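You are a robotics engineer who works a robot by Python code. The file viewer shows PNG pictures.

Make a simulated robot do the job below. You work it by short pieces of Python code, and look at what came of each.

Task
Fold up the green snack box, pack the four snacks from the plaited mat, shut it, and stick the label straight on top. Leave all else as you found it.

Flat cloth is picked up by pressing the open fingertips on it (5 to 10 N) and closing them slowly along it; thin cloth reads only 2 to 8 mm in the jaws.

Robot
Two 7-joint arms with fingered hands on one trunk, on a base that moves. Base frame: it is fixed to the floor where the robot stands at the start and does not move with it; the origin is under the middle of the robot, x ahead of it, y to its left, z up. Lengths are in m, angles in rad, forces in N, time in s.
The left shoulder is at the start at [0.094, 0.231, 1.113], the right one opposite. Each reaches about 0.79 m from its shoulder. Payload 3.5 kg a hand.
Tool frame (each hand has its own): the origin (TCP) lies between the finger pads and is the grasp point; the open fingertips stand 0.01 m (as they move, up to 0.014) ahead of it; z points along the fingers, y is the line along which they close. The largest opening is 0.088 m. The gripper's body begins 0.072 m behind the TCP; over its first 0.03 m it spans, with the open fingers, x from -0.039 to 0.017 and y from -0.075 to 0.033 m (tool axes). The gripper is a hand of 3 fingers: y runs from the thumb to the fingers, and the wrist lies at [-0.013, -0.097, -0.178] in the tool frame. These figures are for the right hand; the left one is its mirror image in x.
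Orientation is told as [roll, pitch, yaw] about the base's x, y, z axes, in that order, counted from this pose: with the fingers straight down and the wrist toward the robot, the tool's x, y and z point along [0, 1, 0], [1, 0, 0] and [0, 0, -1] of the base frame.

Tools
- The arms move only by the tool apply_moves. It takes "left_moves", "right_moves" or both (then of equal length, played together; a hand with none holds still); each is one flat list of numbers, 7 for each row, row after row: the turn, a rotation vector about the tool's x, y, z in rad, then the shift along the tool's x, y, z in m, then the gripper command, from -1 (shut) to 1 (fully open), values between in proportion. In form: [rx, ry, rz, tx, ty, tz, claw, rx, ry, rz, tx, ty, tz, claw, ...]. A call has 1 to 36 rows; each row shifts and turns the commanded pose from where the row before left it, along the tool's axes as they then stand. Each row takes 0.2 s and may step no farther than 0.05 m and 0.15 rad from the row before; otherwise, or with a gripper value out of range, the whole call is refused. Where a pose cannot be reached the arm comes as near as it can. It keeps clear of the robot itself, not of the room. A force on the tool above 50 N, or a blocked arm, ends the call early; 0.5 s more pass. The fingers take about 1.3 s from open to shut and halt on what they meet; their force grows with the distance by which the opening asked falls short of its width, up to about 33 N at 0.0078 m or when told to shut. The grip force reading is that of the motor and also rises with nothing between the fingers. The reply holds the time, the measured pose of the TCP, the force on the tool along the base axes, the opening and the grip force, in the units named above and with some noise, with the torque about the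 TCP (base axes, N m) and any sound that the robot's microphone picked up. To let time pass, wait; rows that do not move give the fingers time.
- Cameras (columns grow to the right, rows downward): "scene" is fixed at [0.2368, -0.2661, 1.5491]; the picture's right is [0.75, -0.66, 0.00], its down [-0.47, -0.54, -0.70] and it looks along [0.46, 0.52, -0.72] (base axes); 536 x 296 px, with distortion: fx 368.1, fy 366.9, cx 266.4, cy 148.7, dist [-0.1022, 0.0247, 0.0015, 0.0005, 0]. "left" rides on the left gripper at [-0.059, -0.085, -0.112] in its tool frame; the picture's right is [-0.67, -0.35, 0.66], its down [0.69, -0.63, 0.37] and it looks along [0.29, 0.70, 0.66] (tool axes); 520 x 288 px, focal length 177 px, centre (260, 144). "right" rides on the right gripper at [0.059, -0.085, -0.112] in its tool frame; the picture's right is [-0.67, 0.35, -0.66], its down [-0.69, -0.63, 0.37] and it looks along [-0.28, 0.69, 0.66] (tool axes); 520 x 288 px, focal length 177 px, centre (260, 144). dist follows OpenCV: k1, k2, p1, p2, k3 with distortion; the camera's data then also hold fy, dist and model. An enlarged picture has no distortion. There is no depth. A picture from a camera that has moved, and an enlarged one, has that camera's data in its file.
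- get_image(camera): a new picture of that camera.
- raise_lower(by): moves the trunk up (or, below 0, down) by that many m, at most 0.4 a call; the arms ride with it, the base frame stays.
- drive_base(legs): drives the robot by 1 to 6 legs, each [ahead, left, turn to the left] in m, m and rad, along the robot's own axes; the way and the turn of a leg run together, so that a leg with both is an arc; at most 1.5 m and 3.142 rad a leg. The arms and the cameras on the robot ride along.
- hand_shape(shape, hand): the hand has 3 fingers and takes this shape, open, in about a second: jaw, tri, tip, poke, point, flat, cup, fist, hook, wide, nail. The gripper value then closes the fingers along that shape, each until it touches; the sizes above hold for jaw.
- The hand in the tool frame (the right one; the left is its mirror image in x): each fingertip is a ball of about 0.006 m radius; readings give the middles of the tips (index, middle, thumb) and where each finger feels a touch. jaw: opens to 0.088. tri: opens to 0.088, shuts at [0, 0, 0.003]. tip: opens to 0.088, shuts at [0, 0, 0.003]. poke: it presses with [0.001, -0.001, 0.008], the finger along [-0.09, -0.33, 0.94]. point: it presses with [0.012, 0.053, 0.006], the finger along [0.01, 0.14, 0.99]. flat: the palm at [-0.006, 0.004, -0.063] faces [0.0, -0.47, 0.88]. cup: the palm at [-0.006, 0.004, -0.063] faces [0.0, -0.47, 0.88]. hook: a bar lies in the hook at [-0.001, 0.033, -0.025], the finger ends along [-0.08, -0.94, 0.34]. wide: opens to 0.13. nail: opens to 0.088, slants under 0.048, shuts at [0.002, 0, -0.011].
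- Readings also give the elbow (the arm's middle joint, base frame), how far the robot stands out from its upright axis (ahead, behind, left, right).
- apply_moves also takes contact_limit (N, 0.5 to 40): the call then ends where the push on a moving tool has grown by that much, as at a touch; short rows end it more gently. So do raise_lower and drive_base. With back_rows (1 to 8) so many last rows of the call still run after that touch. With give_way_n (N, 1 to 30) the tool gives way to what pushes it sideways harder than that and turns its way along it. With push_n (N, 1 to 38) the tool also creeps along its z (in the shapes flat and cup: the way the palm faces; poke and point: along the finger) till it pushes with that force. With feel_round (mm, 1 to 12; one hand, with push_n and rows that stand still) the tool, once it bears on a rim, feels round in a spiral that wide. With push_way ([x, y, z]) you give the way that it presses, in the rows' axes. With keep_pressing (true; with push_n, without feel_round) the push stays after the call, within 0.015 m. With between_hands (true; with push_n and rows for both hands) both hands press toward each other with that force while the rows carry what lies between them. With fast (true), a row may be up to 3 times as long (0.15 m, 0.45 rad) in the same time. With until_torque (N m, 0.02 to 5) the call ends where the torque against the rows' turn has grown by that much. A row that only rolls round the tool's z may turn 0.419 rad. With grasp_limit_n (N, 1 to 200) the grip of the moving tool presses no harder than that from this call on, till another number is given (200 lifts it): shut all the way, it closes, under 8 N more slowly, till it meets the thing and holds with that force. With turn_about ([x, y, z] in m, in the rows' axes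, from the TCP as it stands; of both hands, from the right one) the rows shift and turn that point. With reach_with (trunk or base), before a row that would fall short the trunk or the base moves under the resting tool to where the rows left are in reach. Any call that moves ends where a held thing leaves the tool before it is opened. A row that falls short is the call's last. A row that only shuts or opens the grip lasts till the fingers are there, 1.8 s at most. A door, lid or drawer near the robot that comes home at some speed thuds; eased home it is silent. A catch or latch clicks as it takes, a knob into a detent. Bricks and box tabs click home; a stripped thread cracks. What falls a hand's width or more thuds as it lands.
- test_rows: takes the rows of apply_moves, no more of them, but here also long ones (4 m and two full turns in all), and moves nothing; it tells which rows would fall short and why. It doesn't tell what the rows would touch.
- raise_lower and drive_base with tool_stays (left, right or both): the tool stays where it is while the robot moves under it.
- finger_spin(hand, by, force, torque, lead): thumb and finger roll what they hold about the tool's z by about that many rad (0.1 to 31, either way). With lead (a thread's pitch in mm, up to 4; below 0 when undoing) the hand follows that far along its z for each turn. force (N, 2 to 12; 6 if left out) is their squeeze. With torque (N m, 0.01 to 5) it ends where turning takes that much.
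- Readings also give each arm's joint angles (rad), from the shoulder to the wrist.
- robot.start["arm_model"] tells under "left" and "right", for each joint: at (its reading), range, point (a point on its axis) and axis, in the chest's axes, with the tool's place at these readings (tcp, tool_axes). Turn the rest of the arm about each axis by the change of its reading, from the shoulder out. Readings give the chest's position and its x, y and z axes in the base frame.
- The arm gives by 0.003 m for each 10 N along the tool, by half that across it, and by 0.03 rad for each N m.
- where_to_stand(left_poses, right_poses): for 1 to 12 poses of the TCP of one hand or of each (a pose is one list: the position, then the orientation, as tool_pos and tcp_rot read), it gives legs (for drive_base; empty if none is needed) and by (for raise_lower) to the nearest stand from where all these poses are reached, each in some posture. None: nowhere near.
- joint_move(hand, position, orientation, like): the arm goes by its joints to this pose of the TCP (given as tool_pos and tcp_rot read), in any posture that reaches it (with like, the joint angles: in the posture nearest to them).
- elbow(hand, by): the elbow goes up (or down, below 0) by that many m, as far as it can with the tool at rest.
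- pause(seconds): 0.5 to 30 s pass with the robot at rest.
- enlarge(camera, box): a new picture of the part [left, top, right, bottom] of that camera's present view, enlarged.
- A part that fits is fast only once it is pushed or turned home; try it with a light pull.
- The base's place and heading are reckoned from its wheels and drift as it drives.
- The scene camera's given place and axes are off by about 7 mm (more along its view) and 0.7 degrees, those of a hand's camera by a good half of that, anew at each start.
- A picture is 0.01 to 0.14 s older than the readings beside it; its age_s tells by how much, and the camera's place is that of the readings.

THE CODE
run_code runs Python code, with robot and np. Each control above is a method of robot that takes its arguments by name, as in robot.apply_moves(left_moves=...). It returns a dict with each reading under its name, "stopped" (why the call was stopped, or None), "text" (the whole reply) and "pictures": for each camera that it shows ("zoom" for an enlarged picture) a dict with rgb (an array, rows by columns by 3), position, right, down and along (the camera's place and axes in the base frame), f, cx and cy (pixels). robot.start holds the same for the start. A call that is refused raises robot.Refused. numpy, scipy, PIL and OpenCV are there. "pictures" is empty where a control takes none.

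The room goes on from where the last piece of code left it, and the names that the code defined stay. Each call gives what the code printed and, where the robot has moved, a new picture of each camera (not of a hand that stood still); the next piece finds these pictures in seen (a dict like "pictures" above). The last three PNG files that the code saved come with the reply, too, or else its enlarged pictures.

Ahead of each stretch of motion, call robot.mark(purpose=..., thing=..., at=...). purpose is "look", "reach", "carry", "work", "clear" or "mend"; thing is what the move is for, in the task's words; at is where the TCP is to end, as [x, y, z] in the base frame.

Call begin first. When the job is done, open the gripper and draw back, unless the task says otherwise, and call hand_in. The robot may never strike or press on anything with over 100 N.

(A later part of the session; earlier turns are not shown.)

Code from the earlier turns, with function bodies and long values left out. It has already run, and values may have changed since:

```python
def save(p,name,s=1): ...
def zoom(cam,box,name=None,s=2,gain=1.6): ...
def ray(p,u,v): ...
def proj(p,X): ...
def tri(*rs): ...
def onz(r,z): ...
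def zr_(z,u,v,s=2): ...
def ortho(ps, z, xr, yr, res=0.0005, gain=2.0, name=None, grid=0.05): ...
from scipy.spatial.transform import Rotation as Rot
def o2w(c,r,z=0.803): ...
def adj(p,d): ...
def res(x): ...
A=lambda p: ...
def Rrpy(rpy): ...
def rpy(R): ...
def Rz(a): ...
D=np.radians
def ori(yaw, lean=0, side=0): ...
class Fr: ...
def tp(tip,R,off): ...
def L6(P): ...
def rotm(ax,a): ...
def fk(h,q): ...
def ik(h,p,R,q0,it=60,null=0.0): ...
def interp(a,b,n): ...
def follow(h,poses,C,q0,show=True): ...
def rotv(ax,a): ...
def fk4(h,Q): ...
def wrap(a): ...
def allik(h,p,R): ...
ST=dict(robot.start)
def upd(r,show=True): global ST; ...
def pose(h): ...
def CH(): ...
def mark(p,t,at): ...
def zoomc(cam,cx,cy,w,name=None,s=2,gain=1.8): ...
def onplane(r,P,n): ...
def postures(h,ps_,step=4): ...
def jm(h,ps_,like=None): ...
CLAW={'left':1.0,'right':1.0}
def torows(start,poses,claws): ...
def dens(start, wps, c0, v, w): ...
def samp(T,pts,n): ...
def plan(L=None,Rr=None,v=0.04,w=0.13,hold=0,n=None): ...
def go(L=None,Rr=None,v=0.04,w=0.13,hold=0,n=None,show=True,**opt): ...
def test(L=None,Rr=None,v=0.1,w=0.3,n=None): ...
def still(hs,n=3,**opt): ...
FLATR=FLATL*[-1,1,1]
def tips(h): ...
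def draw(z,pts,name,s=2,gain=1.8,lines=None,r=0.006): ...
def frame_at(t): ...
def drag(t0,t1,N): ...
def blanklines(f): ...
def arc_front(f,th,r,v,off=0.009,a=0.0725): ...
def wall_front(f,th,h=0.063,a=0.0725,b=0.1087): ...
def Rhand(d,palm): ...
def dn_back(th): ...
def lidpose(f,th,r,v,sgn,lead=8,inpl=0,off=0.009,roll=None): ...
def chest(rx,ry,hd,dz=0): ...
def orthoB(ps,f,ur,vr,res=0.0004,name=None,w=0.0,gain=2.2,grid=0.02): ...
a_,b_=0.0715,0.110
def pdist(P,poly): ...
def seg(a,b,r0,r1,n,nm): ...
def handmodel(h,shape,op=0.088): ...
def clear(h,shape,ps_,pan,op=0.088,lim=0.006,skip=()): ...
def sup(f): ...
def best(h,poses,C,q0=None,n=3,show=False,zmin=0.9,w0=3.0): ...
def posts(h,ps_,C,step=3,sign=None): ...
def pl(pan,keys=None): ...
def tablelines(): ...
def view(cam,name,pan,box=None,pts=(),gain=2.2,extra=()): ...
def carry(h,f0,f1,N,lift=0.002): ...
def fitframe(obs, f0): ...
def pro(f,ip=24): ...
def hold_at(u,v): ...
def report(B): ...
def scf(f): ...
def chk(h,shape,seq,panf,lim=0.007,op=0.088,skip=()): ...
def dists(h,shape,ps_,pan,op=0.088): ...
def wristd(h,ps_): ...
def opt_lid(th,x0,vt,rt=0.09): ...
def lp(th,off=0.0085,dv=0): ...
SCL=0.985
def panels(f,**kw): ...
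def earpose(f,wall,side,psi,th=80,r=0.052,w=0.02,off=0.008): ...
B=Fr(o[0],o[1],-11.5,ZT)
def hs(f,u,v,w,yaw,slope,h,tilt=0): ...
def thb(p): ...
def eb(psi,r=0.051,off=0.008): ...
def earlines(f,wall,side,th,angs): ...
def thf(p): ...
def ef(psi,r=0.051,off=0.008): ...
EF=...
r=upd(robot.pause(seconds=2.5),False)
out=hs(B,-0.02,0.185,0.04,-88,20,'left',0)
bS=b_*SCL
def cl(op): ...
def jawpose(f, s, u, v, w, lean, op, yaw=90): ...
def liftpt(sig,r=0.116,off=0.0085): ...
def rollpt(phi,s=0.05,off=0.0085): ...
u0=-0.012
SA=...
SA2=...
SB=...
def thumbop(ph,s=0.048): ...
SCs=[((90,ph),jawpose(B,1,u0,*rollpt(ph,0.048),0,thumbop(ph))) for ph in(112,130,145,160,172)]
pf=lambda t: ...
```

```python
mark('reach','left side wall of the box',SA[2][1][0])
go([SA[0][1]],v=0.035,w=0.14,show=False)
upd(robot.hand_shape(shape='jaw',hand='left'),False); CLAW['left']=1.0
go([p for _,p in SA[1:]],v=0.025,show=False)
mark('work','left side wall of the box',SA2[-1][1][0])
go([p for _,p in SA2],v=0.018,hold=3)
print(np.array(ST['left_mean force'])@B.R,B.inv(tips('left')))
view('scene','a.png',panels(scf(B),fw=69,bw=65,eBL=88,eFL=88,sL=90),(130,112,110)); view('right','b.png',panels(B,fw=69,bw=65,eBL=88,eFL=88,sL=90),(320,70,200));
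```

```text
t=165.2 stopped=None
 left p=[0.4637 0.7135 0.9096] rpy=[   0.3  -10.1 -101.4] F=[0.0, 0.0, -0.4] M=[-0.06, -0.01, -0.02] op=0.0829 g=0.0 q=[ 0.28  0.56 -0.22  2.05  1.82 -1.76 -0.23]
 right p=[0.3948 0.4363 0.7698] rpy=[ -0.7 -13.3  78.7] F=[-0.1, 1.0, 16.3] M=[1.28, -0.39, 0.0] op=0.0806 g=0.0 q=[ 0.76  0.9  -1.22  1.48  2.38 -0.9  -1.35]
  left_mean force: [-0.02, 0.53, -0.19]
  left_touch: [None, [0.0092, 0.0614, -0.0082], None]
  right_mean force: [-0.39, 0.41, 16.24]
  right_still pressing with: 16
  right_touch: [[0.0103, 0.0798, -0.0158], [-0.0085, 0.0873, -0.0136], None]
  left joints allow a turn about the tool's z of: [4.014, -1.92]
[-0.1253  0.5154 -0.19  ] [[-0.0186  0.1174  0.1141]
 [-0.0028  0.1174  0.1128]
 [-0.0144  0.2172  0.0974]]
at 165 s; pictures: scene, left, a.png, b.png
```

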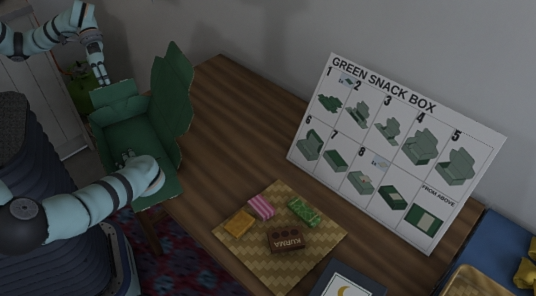

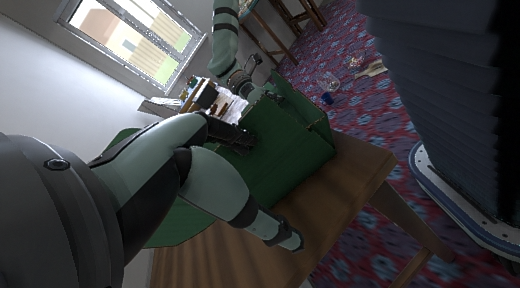

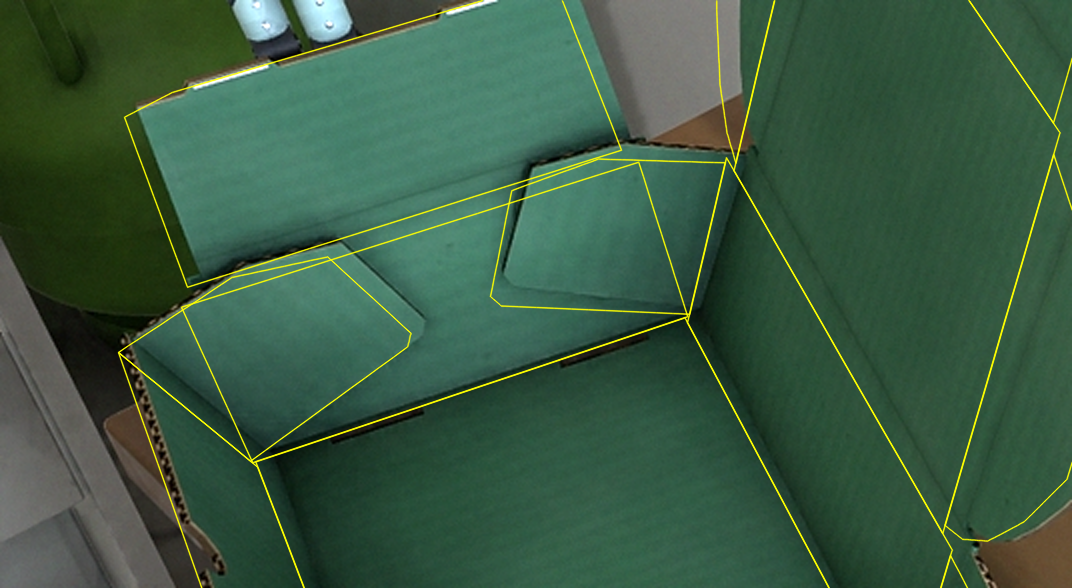

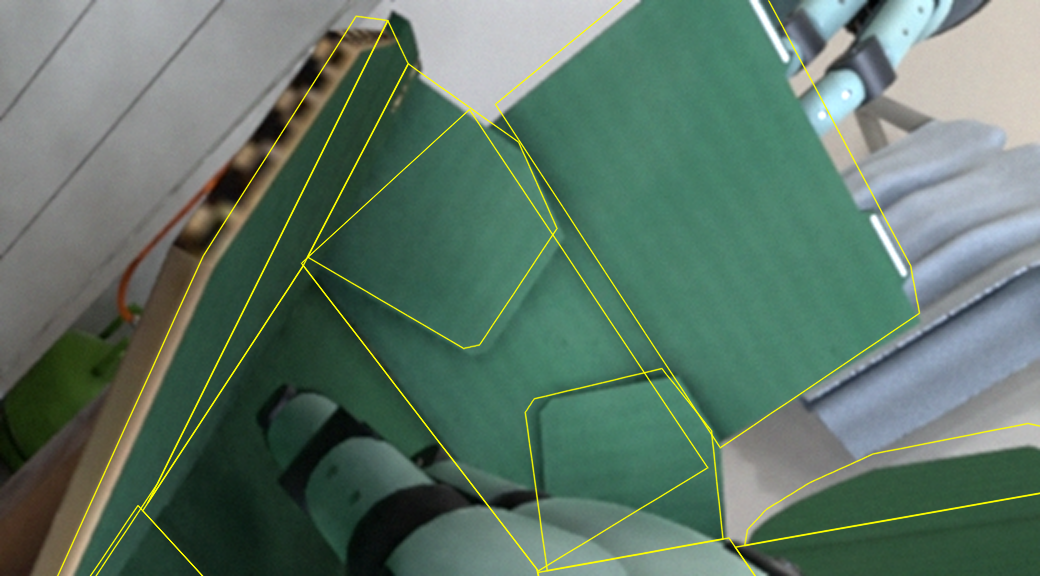

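```python
mark('work','left side wall of the box',SB[2][1][0])
go([p for _,p in SB[:3]],v=0.01,hold=3)
print(np.array(ST['left_mean force'])@B.R,B.inv(tips('left')))
view('scene','a.png',panels(scf(B),fw=69,bw=65,eBL=88,eFL=88,sL=90,rL=60),(130,112,110)); view('right','b.png',panels(B,fw=69,bw=65,eBL=88,eFL=88,sL=90,rL=60),(320,70,200));
```

```text
t=167.7 stopped=None
 left p=[0.4481 0.6577 0.903 ] rpy=[  -0.1   -2.  -101.4] F=[0.0, 2.1, 1.3] M=[0.0, 0.01, 0.0] op=0.0717 g=0.1 q=[ 0.44  0.48 -0.43  2.03  1.64 -1.81  0.  ]
 right p=[0.3947 0.4367 0.7699] rpy=[ -0.7 -13.3  78.7] F=[0.6, 0.4, 16.0] M=[1.26, -0.4, 0.04] op=0.0001 g=0.1 q=[ 0.75  0.9  -1.22  1.48  2.38 -0.9  -1.35]
  left_mean force: [0.38, 1.94, 1.61]
  left_touch: [[-0.0093, 0.0517, 0.0064], [0.0055, 0.0471, 0.0102], None]
  right_mean force: [-0.57, 0.74, 16.39]
  right_still pressing with: 16
  right_touch: [[0.0094, 0.0797, -0.0157], [-0.0094, 0.0885, -0.0138], None]
  left joints allow a turn about the tool's z of: [4.189, -1.745]
[-0.0144  1.9768  1.61  ] [[-0.0223  0.0623  0.1013]
 [-0.0069  0.0646  0.0993]
 [-0.017   0.1529  0.0967]]
at 168 s; pictures: scene, left, a.png, b.png
```

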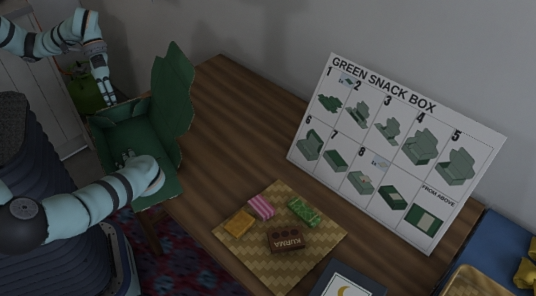

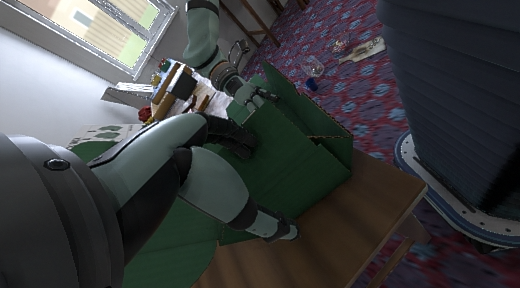

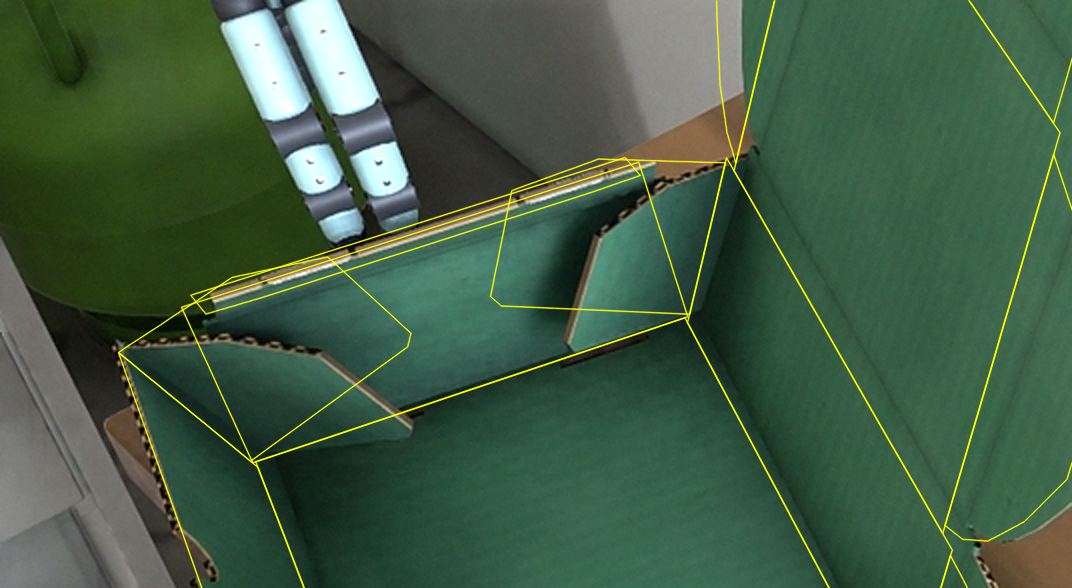

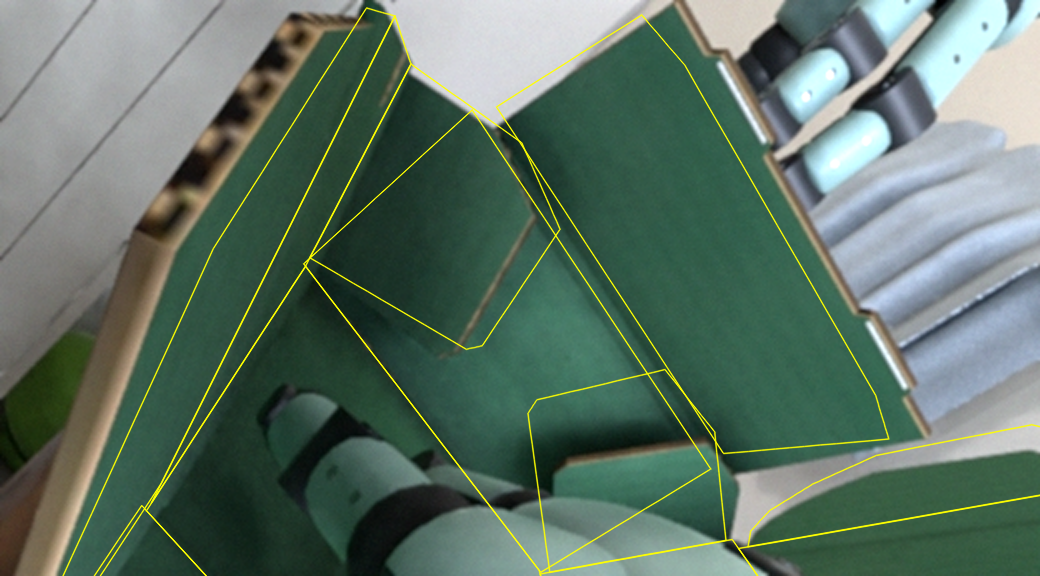

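```python
W=[jawpose(B,1,u0,0.0625,0.089,0,0.068),jawpose(B,1,u0,0.0645,0.080,0,0.062),jawpose(B,1,u0,0.068,0.073,0,0.058)]
mark('work','left side wall of the box',W[-1][0])
go(W,v=0.006,hold=3)
print(np.array(ST['left_mean force'])@B.R,B.inv(tips('left')))
view('scene','a.png',{},(130,112,110)); view('right','b.png',panels(B,fw=72,bw=68,eBL=88,eFL=88,sL=87,rL=98),(320,70,200));zoomc('left',290,170,200,'c.png',gain=2.4);
```

```text
t=169.9 stopped=None
 left p=[0.4524 0.6499 0.8808] rpy=[  -0.1   -0.2 -101.5] F=[0.1, 0.7, 5.3] M=[-0.19, 0.1, -0.01] op=0.0595 g=0.1 q=[ 0.43  0.44 -0.45  1.96  1.57 -1.8  -0.05]
 right p=[0.3946 0.4364 0.77  ] rpy=[ -0.7 -13.3  78.7] F=[-0.2, 1.5, 17.3] M=[1.22, -0.34, -0.02] op=0.0001 g=0.1 q=[ 0.75  0.9  -1.22  1.48  2.38 -0.9  -1.36]
  left_mean force: [0.3, 1.35, 5.01]
  left_touch: [[-0.0079, 0.0391, 0.009], None, None]
  right_mean force: [-0.18, 0.39, 16.46]
  right_still pressing with: 16
  right_touch: [[0.0108, 0.0792, -0.0153], [-0.0093, 0.0873, -0.0127], None]
  left joints allow a turn about the tool's z of: [4.189, -1.745]
[0.0248 1.3827 5.01  ] [[-0.0162  0.0664  0.075 ]
 [-0.0021  0.0671  0.0753]
 [-0.0118  0.1376  0.0757]]
at 170 s; pictures: scene, right, left, a.png, b.png, c.png
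```

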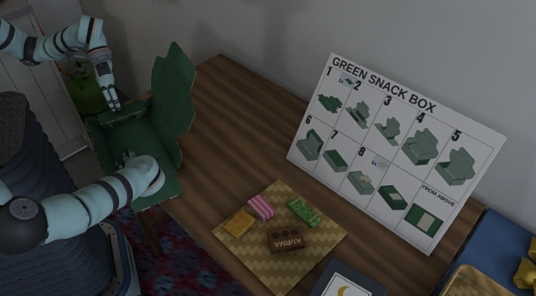

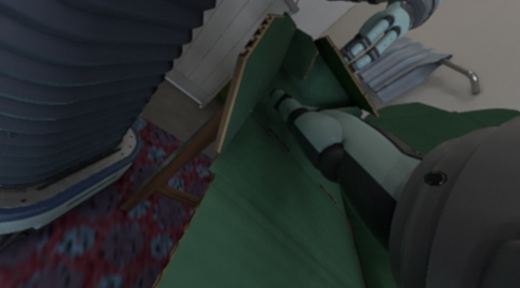

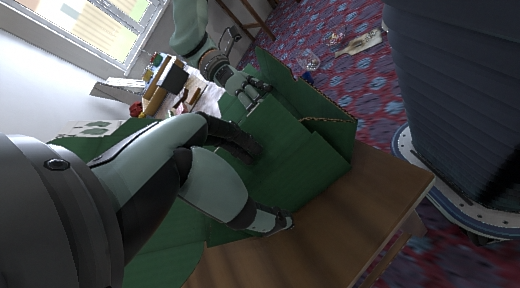

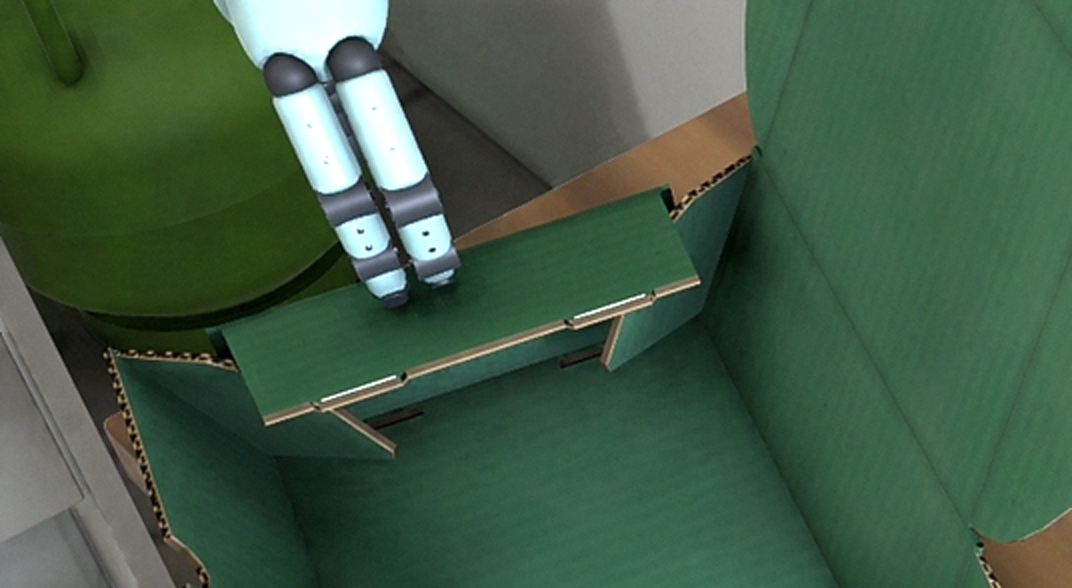

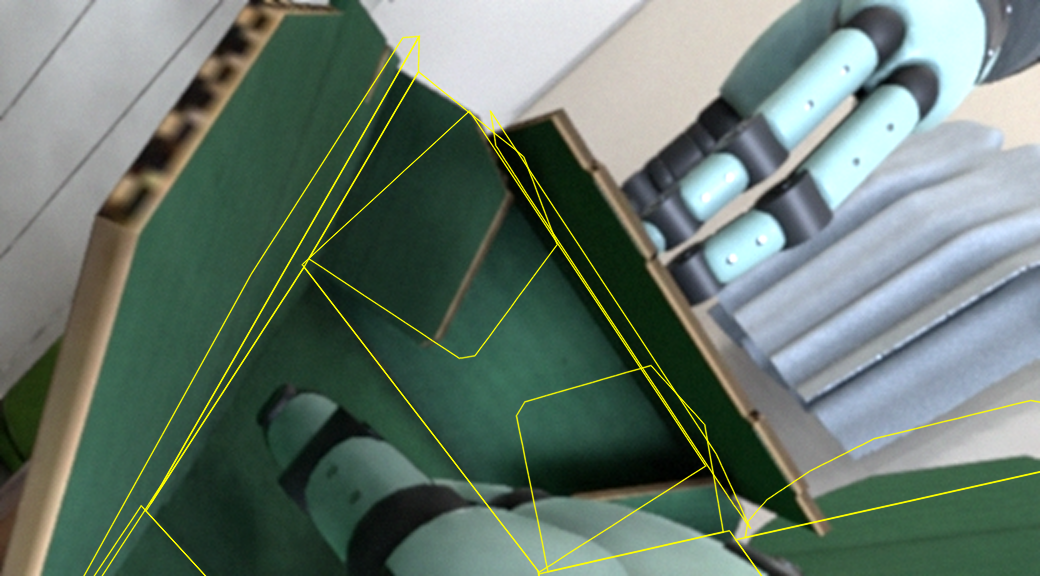

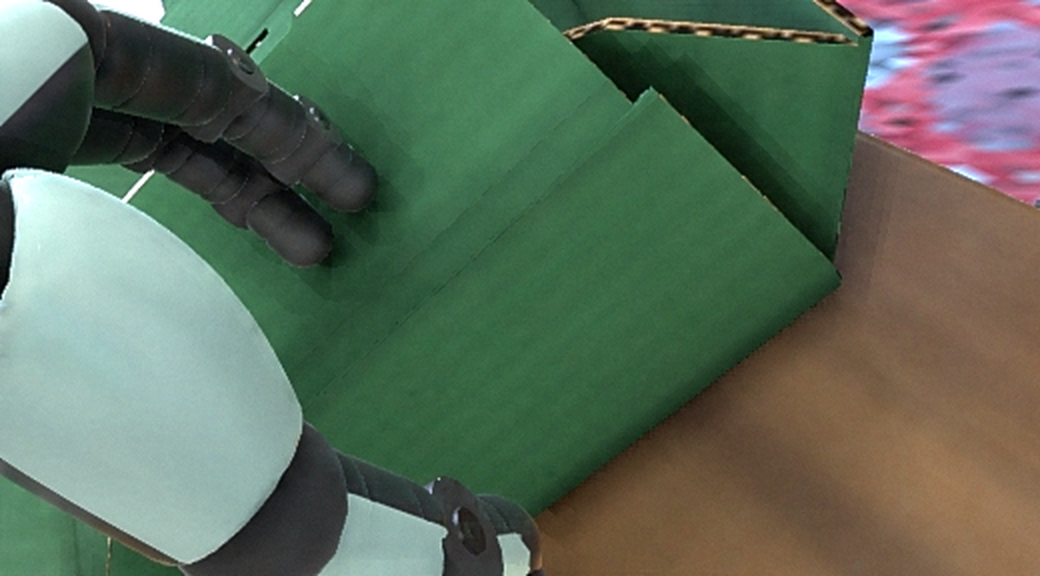

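```python
W=[jawpose(B,1,u0,0.068,0.09,0,0.06),jawpose(B,1,u0,0.085,0.112,0,0.06),jawpose(B,1,u0,0.125,0.128,0,0.05),jawpose(B,1,u0,0.175,0.128,0,0.04),jawpose(B,1,u0-0.01,0.215,0.125,0,0.03)]
mark('mend','left side wall of the box',W[-1][0])
go(W,v=0.022,hold=2)
def flaplines(f,side,combos): return [l for s,r in combos for l in pl(panels(f,**{'s'+side:s,'r'+side:r}),['outer'+side,'inner'+side])]
view('scene','a.png',panels(scf(B),fw=65,bw=62,eBL=90,eFL=90,sL=40,rL=15),(125,112,120)); view('left','b.png',panels(B,fw=65,bw=62,eBL=90,eFL=90,sL=40,rL=15),(270,130,330));
```

```text
t=172.2 stopped=None
 left p=[0.4639 0.7822 0.9307] rpy=[   0.2    0.2 -101.5] F=[-0.5, 0.1, -0.2] M=[-0.03, 0.02, -0.01] op=0.0277 g=0.0 q=[ 0.27  0.79 -0.17  2.15  1.96 -1.86 -0.11]
 right p=[0.3949 0.4362 0.7697] rpy=[ -0.7 -13.3  78.7] F=[0.0, 0.5, 16.1] M=[1.26, -0.4, 0.02] op=0.0806 g=0.1 q=[ 0.76  0.9  -1.22  1.48  2.38 -0.9  -1.35]
  left_mean force: [-0.16, 0.01, 0.14]
  right_mean force: [-0.01, 0.35, 15.96]
  right_still pressing with: 16
  right_touch: [[0.0094, 0.0792, -0.0164], [-0.0085, 0.0888, -0.0137], None]
  left joints allow a turn about the tool's z of: [4.189, -2.269]
at 172 s; pictures: scene, right, left, a.png, b.png
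```

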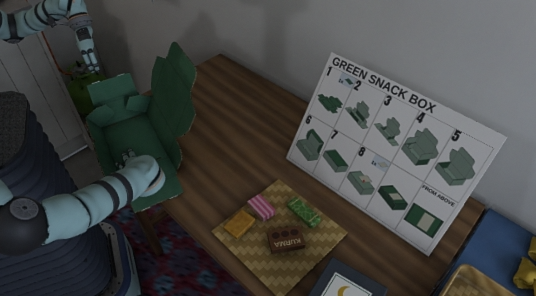

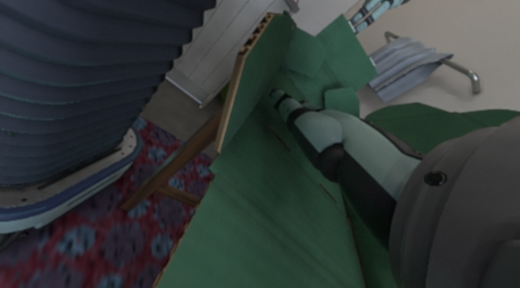

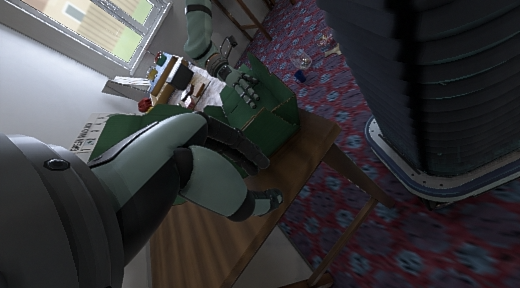

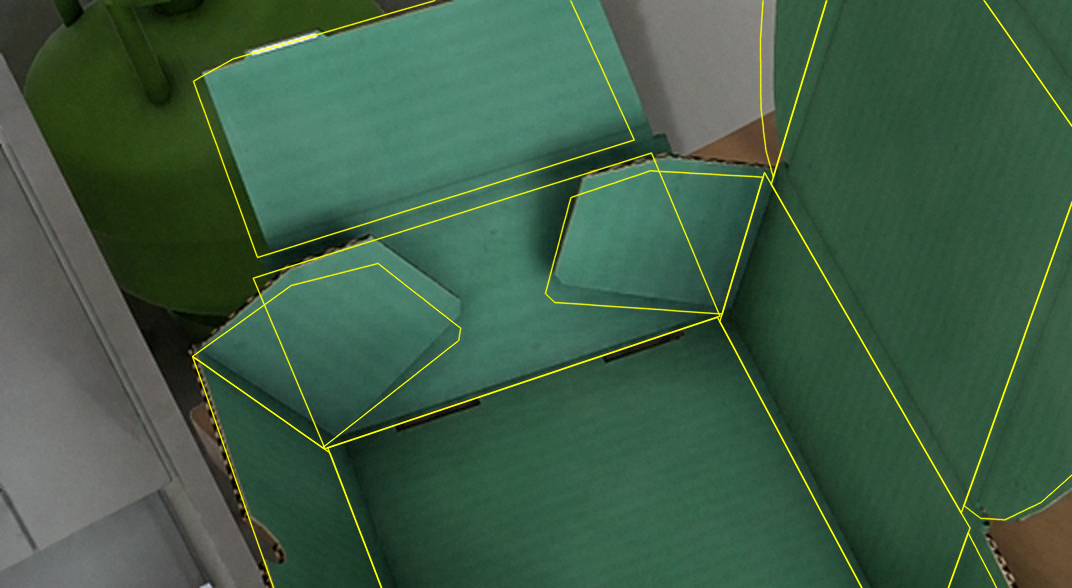

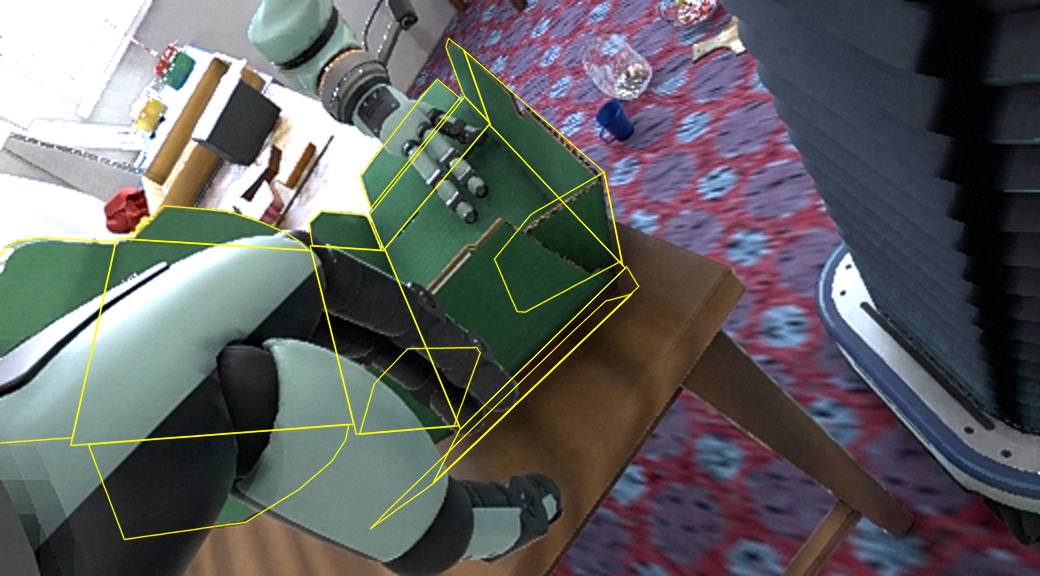

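```python
MID=lambda op,s=1:np.array([0.009*s,op/2+0.006,0.003])
def midpose(u,v,w,yaw,lean,op): return tp(B.p(u,v,w),B.ori(yaw,lean),MID(op))+(cl(op),)
W=[midpose(-0.085,0.19,0.115,-88,0,0.02),midpose(-0.116,0.11,0.085,-85,0,0.016),midpose(-0.116,0.07,0.048,-82,0,0.016)]
W2=[midpose(-0.0785,0.07,0.05,-82,0,0.016)]
pf=lambda t:panels(B,bw=61,fw=t,eBL=88,eFL=88,sL=47,rL=45)
chk('left','jaw',[(63,p[:2]) for p in W]+[(91,W2[0][:2])],pf,op=0.016); test(W+W2)
mark('mend','front wall of the box',W2[0][0])
go(W,v=0.035,show=False)
go(W2,v=0.008,hold=4)
print(np.array(ST['left_mean force'])@B.R,B.inv(tips('left')))
view('right','a.png',panels(B,fw=90,bw=61,eBL=88,eFL=88,sL=47,rL=45),(290,90,260))
go([midpose(-0.105,0.09,0.062,-84,0,0.016),midpose(-0.11,0.17,0.09,-88,0,0.03)],v=0.025,show=False)
view('right','b.png',panels(B,fw=79,bw=61,eBL=88,eFL=88,sL=47,rL=45),(290,90,260));
```

```text
63.0 
63.0 
63.0 
63.0 
63.0 
63.0 
77.0 mid-front:3 midtip-front:3
91.0 mid-front:-0 midtip-front:-0
every row is in reach
left fingertips at the last pose, as now bent (base frame): [[0.369, 0.629, 0.851], [0.383, 0.628, 0.851], [0.377, 0.668, 0.852]]
t=176.3 stopped=None
 left p=[0.3743 0.6472 0.8525] rpy=[  0.    0.  -93.6] F=[-0.6, 0.7, -0.6] M=[0.02, 0.02, -0.02] op=0.0172 g=0.1 q=[ 0.2   0.35 -0.56  2.18  1.25 -1.78  0.1 ]
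 right p=[0.3947 0.4361 0.7697] rpy=[ -0.7 -13.3  78.7] F=[0.7, 0.5, 16.3] M=[1.29, -0.39, 0.04] op=0.0 g=0.1 q=[ 0.76  0.9  -1.22  1.48  2.38 -0.9  -1.35]
  left_mean force: [-1.08, 0.56, 0.02]
  left_touch: [None, [0.0157, 0.0301, -0.0107], None]
  right_mean force: [0.21, 0.89, 16.33]
  right_still pressing with: 16
  right_touch: [[0.0105, 0.08, -0.0168], [-0.0094, 0.0884, -0.0139], None]
  left joints allow a turn about the tool's z of: [4.538, -1.047]
[-1.17    0.3334  0.02  ] [[-0.0907  0.07    0.0469]
 [-0.0764  0.072   0.047 ]
 [-0.0901  0.0989  0.0482]]
at 178 s; pictures: scene, left, a.png, b.png
```

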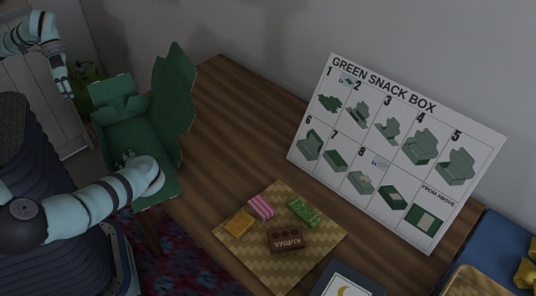

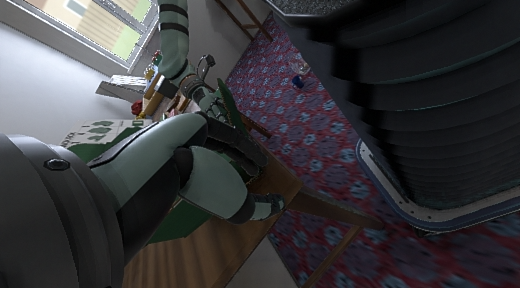

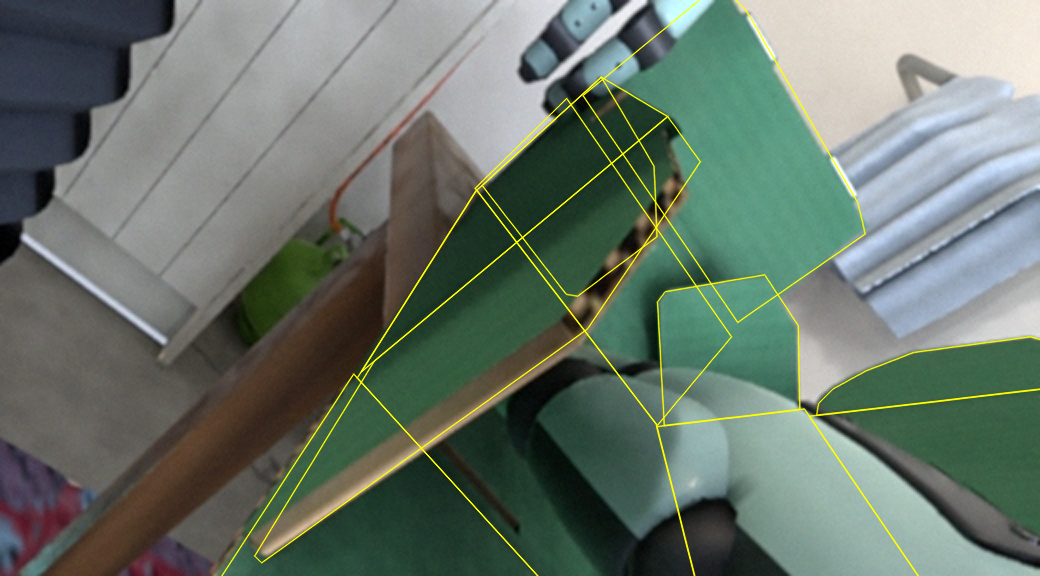

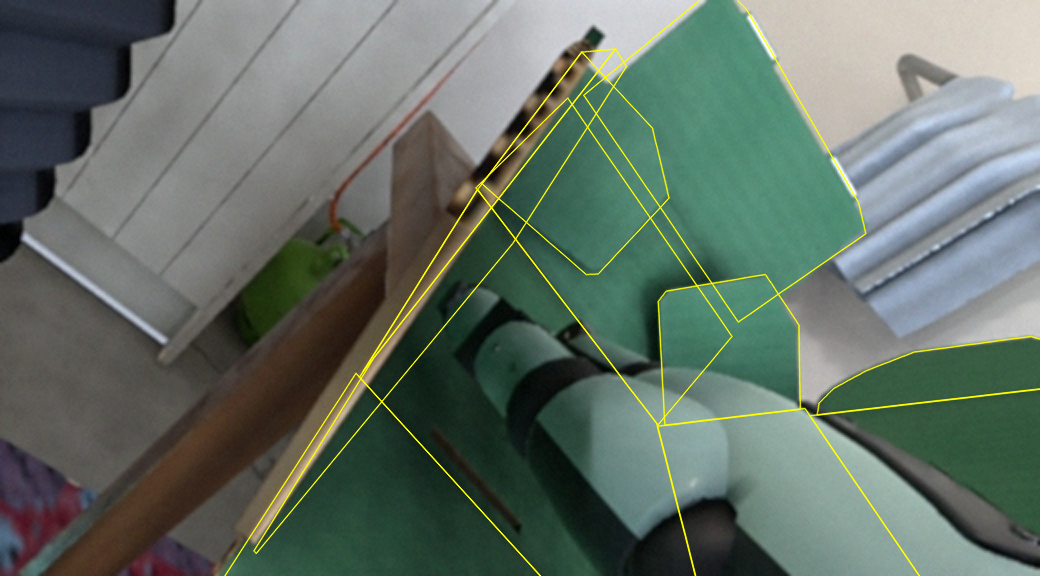

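```python
def thbR(p): return np.interp(p,[0,45,90,135],[63,76,72,65])
def thfR(p): return np.interp(p,[0,45,90,135],[77,84,79,72])
def ebR(psi,r=0.051,off=0.008): return hs(B,*earpose(B,'B','R',psi,th=thbR(psi),r=r,w=0.02,off=off),-np.interp(psi,[0,30,90,140],[-88,-93,-92,-80]),20,'right',np.interp(psi,[0,90,135],[28,14,5]))
def efR(psi,r=0.051,off=0.008): return hs(B,*earpose(B,'F','R',psi,th=thfR(psi),r=r,w=0.02,off=off),-np.interp(psi,[0,30,90,140],[-80,-80,-86,-98]),20,'right',np.interp(psi,[0,90,135],[-10,-5,0]))
def barpose(u,w,op,v=-0.093,slope=8,roll=0):
    z=np.array([0,np.cos(D(slope)),-np.sin(D(slope))]); y=np.array([1.,0,0]); x=np.cross(y,z)
    R=B.R@np.stack([x,y,z],1)@Rot.from_euler('z',D(roll)).as_matrix()
    return (B.p(u,v,w),R,cl(op))
R1=[ebR(0),ebR(60),ebR(150),efR(0),efR(80),efR(150)]
R2=[barpose(0,0.085,0.078)[:2],barpose(0,0.06,0.02)[:2]]
R3=[jawpose(B,-1,-0.05,0.225,-0.03,50,0.088)[:2],jawpose(B,-1,-0.03,0.18,0.08,25,0.088)[:2],jawpose(B,-1,-0.01,0.06,0.08,0,0.06)[:2],jawpose(B,-1,-0.01,0.09,0.02,0,0.01)[:2]]
L1=[(B.p(0,0.02,0.01),B.ori(-70)),jawpose(B,1,u0,0.16,0.11,10,0.07)[:2],SB[3][1][:2],SCs[-1][1][:2]]
PK=[(np.array([0.64,0.04,0.83]),ori(5)),(np.array([0.5,0.12,0.83]),ori(50)),(B.p(0,0.06,0.03),B.ori(45))]
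for st in[(0.07,0.5,-10,0.11),(0.08,0.45,0,0.11),(0.05,0.5,0,0.11),(0.08,0.42,-10,0.11),(0.09,0.5,-5,0.08),(0.06,0.42,8,0.11)]:
    C=chest(*st); print(st,[round(float(best(h,P,C,n=2)[0]),1) for h,P in(('right',R1),('right',R2),('right',R3),('left',L1),('right',PK))])
```

```text
(0.07, 0.5, -10, 0.11) [0.6, 0.0, 1.3, 1.1, 3.4]
(0.08, 0.45, 0, 0.11) [0.6, 0.0, 1.5, 1.1, 3.6]
(0.05, 0.5, 0, 0.11) [0.6, 0.0, 1.3, 1.0, 3.2]
(0.08, 0.42, -10, 0.11) [0.6, 0.0, 1.4, 1.2, 3.8]
(0.09, 0.5, -5, 0.08) [0.7, 0.0, 1.6, 1.1, 3.4]
(0.06, 0.42, 8, 0.11) [0.7, 0.0, 1.7, 1.0, 3.5]
at 178 s; pictures: none, as the robot has not moved
```

```python
P,R=pose('right')
Rw=[(P+[0.003,0,0.03],R),tp(B.p(0.0,-0.12,0.085),B.ori(88,8,-25),FLATR),hs(B,0.02,-0.20,0.07,88,22,'right',20)]
Lw=[midpose(-0.06,0.09,0.13,-80,0,0.02),(B.p(0,0.02,0.07),B.ori(-70),cl(0.021))]
pf=lambda t:panels(B,bw=61,fw=77,eBL=88,eFL=88,sL=47,rL=45)
chk('right','flat',[(0,p) for p in Rw],pf,lim=0.01,skip=('base',)); chk('left','jaw',[(0,p[:2]) for p in Lw],pf,op=0.02,lim=0.01)
test(Lw,Rw);
```

```text
0.0 
0.0 
0.0 
0.0 
0.0 
0.0 
0.0 
0.0 
0.0 
0.0 
every row is in reach
left fingertips at the last pose, as now bent (base frame): [[0.445, 0.544, 0.87], [0.459, 0.547, 0.87], [0.444, 0.587, 0.871]]
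right fingertips at the last pose, as now bent (base frame): [[0.429, 0.349, 0.888], [0.425, 0.351, 0.867], [0.421, 0.328, 0.927]]
at 178 s; pictures: scene
```

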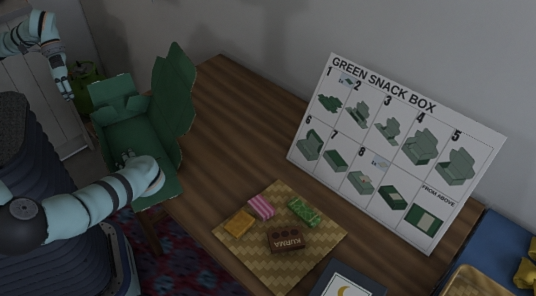

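```python
mark('reach','right ears of the box',Rw[-1][0])
go(Lw,Rw,v=0.03,show=False)
upd(robot.drive_base(legs=[[0.019,-0.21,0.272]],tool_stays='both')); print(ST['robot x, y, heading'],ST['chest position'])
zR=view('right','a.png',pf(0),extra=tablelines()); zL=view('left','b.png',pf(0),extra=tablelines())
```

```text
t=188.5 stopped=None
 left p=[0.4438 0.5674 0.8705] rpy=[  0.1   0.3 -81.6] F=[0.3, 0.7, 1.1] M=[-0.01, 0.01, 0.0] op=0.0184 g=0.0 q=[ 0.42  0.49 -0.44  1.94  1.55 -1.73 -0.07]
 right p=[0.3515 0.3356 0.9198] rpy=[85.9 30.7 29. ] F=[0.7, 0.0, 0.7] M=[0.01, -0.01, 0.0] op=0.0 g=0.0 q=[ 0.11  0.86 -0.39  1.89  2.32 -1.26  0.91]
[0.0455, 0.4924, -0.045] [0.0427, 0.4907, 1.2096]
at 188 s; pictures: scene, right, left, a.png, b.png
```

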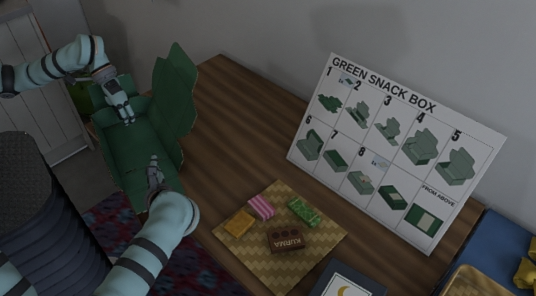

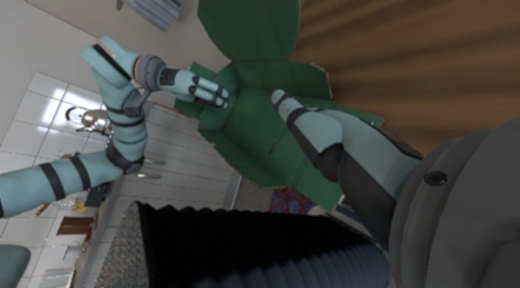

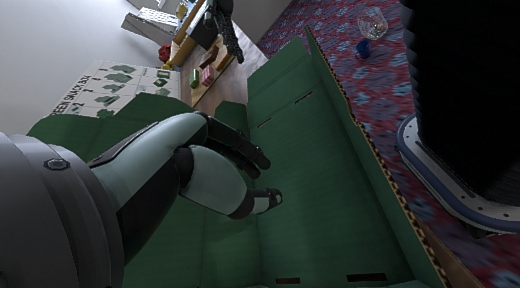

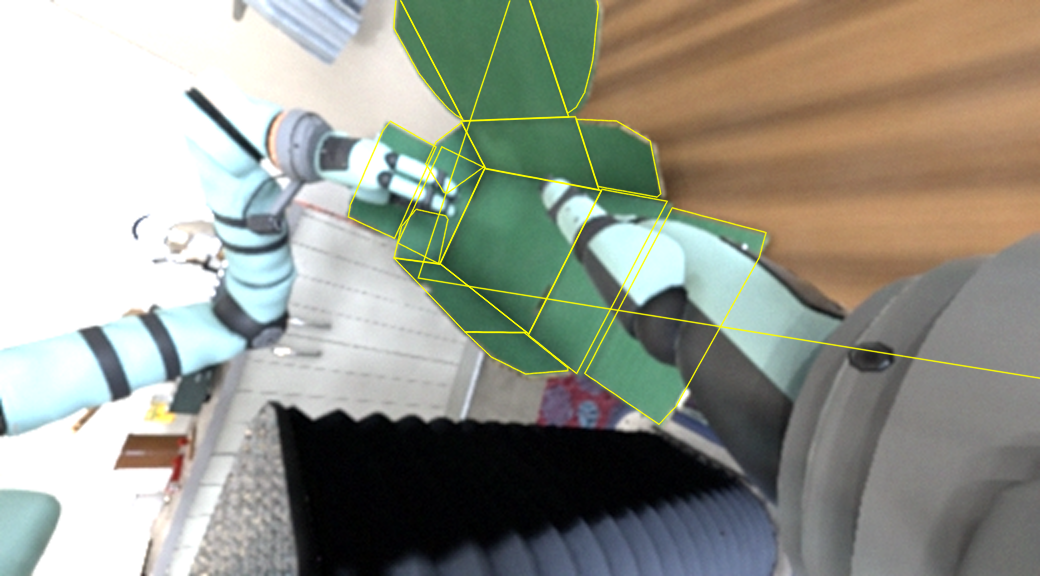

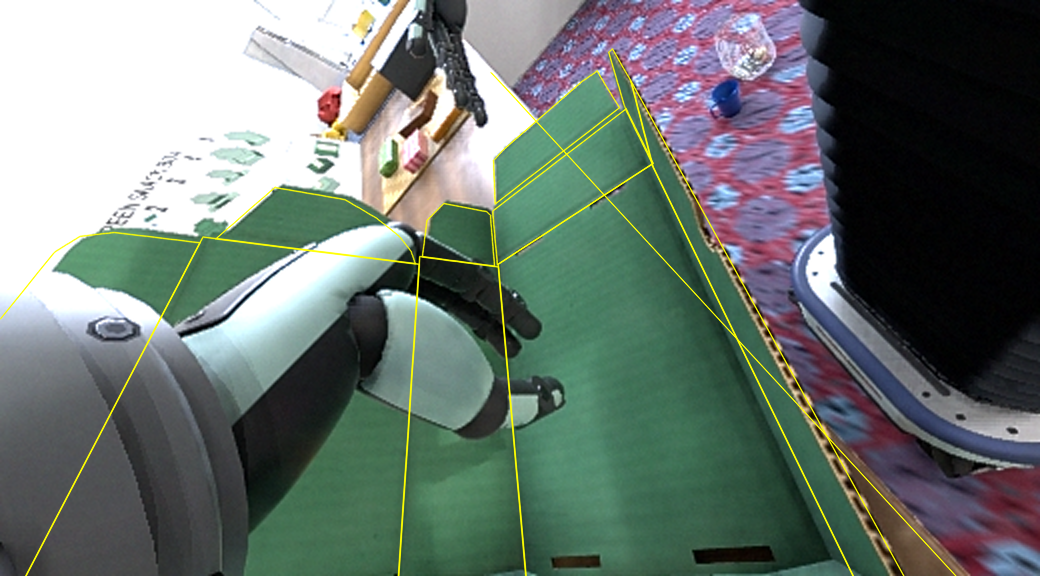

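```python
def ebR(psi,r=0.051,off=0.008,w=None): return hs(B,*earpose(B,'B','R',psi,th=thbR(psi),r=r,w=w or np.interp(psi,[0,40],[0.025,0.02]),off=off),-np.interp(psi,[0,30,90,140],[-88,-93,-92,-80]),20,'right',np.interp(psi,[0,90,135],[32,14,5]))
EBR=[(0,hs(B,0.095,-0.205,0.03,88,20,'right',32)),(0,ebR(0,0.054,0.02,0.03))]+[(p,ebR(p)) for p in(10,30,50,70,90,110,125,137,146,154)]
pf=lambda t:panels(B,bw=thbR(t),fw=77,eBL=88,eFL=88,sL=47,rL=45,eBR=t)
for t,p in EBR: print(t,clear('right','flat',p,pf(t),lim=0.005),round(wristd('right',p),3))
EFR=[(0,ebR(125)),(0,ebR(100)),(0,ebR(85,0.055)),(0,hs(B,-0.005,-0.165,0.03,85,20,'right',5)),(0,hs(B,-0.05,-0.197,0.028,82,20,'right')),(0,hs(B,-0.092,-0.195,0.022,80,20,'right',-8)),(0,efR(0,0.054,0.019))]+[(p,efR(p)) for p in(10,30,50,70,90,110,125,137,145,152)]
for t,p in EFR[3:]: print(t,clear('right','flat',p,panels(B,bw=62,fw=thfR(t),eBR=88,eFR=t),lim=0.005),round(wristd('right',p),3))
test(None,[p for _,p in EBR+EFR]);
```

```text
0  0.494
0  0.503
10 idx-earBR:-5 mid-earBR:-0 midtip-earBR:0 0.488
30 idx-earBR:-3 midtip-earBR:-0 mid-earBR:3 0.481
50 idx-earBR:-1 midtip-earBR:-0 mid-earBR:4 0.466
70 idx-earBR:-0 midtip-earBR:-0 0.456
90 midtip-earBR:0 idx-earBR:2 0.45
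110 midtip-earBR:-0 0.438
125 midtip-earBR:-0 0.433
137 midtip-earBR:-0 0.432
146 midtip-earBR:0 mid-earBR:4 0.436
154 midtip-earBR:-0 mid-earBR:4 0.442
0  0.414
0  0.388
0  0.371
0  0.373
10 midtip-earFR:0 mid-earFR:1 idx-earFR:5 0.378
30 midtip-earFR:0 mid-earFR:3 0.383
50 midtip-earFR:0 idx-earFR:5 mid-earFR:5 0.394
70 midtip-earFR:-0 idx-earFR:3 0.401
90 midtip-earFR:-0 idx-earFR:2 0.406
110 midtip-earFR:0 idx-earFR:2 0.416
125 midtip-earFR:0 idx-earFR:2 0.422
137 midtip-earFR:0 idx-earFR:3 0.427
145 midtip-earFR:-0 idx-earFR:3 mid-earFR:5 0.427
152 midtip-earFR:-0 idx-earFR:2 mid-earFR:4 0.426
every row is in reach
right fingertips at the last pose, as now bent (base frame): [[0.378, 0.491, 0.848], [0.385, 0.493, 0.829], [0.371, 0.465, 0.885]]
at 188 s; pictures: scene
```

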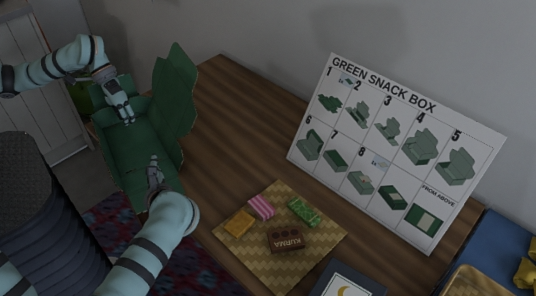

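```python
mark('reach','back right ear of the box',EBR[1][1][0])
go([(B.p(0,0.02,0.025),B.ori(-70),cl(0.021)),(B.p(0,0.02,0.0125),B.ori(-70),cl(0.021))],[p for _,p in EBR[:2]],v=0.022,show=False)
still(['left'],5,push_n=15,keep_pressing=True)
mark('work','back right ear of the box',EBR[-1][1][0])
go(None,[p for _,p in EBR[2:]],v=0.013,show=False)
r=upd(robot.pause(seconds=2.5),False); print(np.array(r['right_contact_force'])@B.R,B.inv(tips('right'))[1])
view('left','c.png',panels(B,fw=77,bw=63,eBR=148),(260,110,330))
mark('clear','back right ear of the box',EFR[3][1][0])
go(None,[p for _,p in EFR[:5]],v=0.025)
view('right','a.png',panels(B,fw=77,bw=62,eBR=88),(280,130,330)); view('left','b.png',panels(B,fw=77,bw=62,eBR=88),(260,110,330));
```

```text
t=192.0 stopped=None
 left p=[0.4464 0.5667 0.8128] rpy=[  0.2   0.1 -81.8] F=[-0.6, 0.6, 14.1] M=[0.05, 0.11, -0.02] op=0.0229 g=0.1 q=[ 0.35  0.41 -0.44  1.78  1.43 -1.61 -0.29]
 right p=[0.4468 0.3499 0.8792] rpy=[98.3 34.9 30.8] F=[-0.6, 0.7, 0.4] M=[0.03, 0.0, -0.02] op=0.0 g=0.1 q=[ 0.36  0.65 -0.49  1.38  2.47 -1.35  0.87]
  left_mean force: [0.41, 0.63, 12.54]
  left_still pressing with: 15
  left_touch: [[-0.0076, 0.0156, 0.0109], None, [-0.0028, -0.0197, 0.0099]]
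  right_mean force: [-0.13, 0.02, -0.21]
  left joints allow a turn about the tool's z of: [4.014, -1.396]
[ 0.4535 -0.7241 -0.2   ] [ 0.055  -0.0661  0.0264]
t=200.6 stopped=None
 left p=[0.4477 0.566  0.8122] rpy=[  0.3   0.1 -81.7] F=[-1.4, 2.4, 15.0] M=[0.08, 0.1, 0.03] op=0.0216 g=0.0 q=[ 0.35  0.41 -0.44  1.78  1.43 -1.61 -0.29]
 right p=[0.2696 0.3466 0.8622] rpy=[75.8 15.  25.5] F=[-0.7, 0.6, -0.2] M=[-0.01, -0.03, 0.01] op=0.0 g=0.1 q=[-0.22  0.73 -0.32  1.99  2.13 -1.18  0.44]
  left_still pressing with: 15
  left_touch: [[-0.008, 0.0174, 0.0101], None, [-0.0022, -0.0217, 0.0109]]
  right joints allow a turn about the tool's z of: [2.443, -1.047]
at 201 s; pictures: scene, right, left, c.png, a.png, b.png
```

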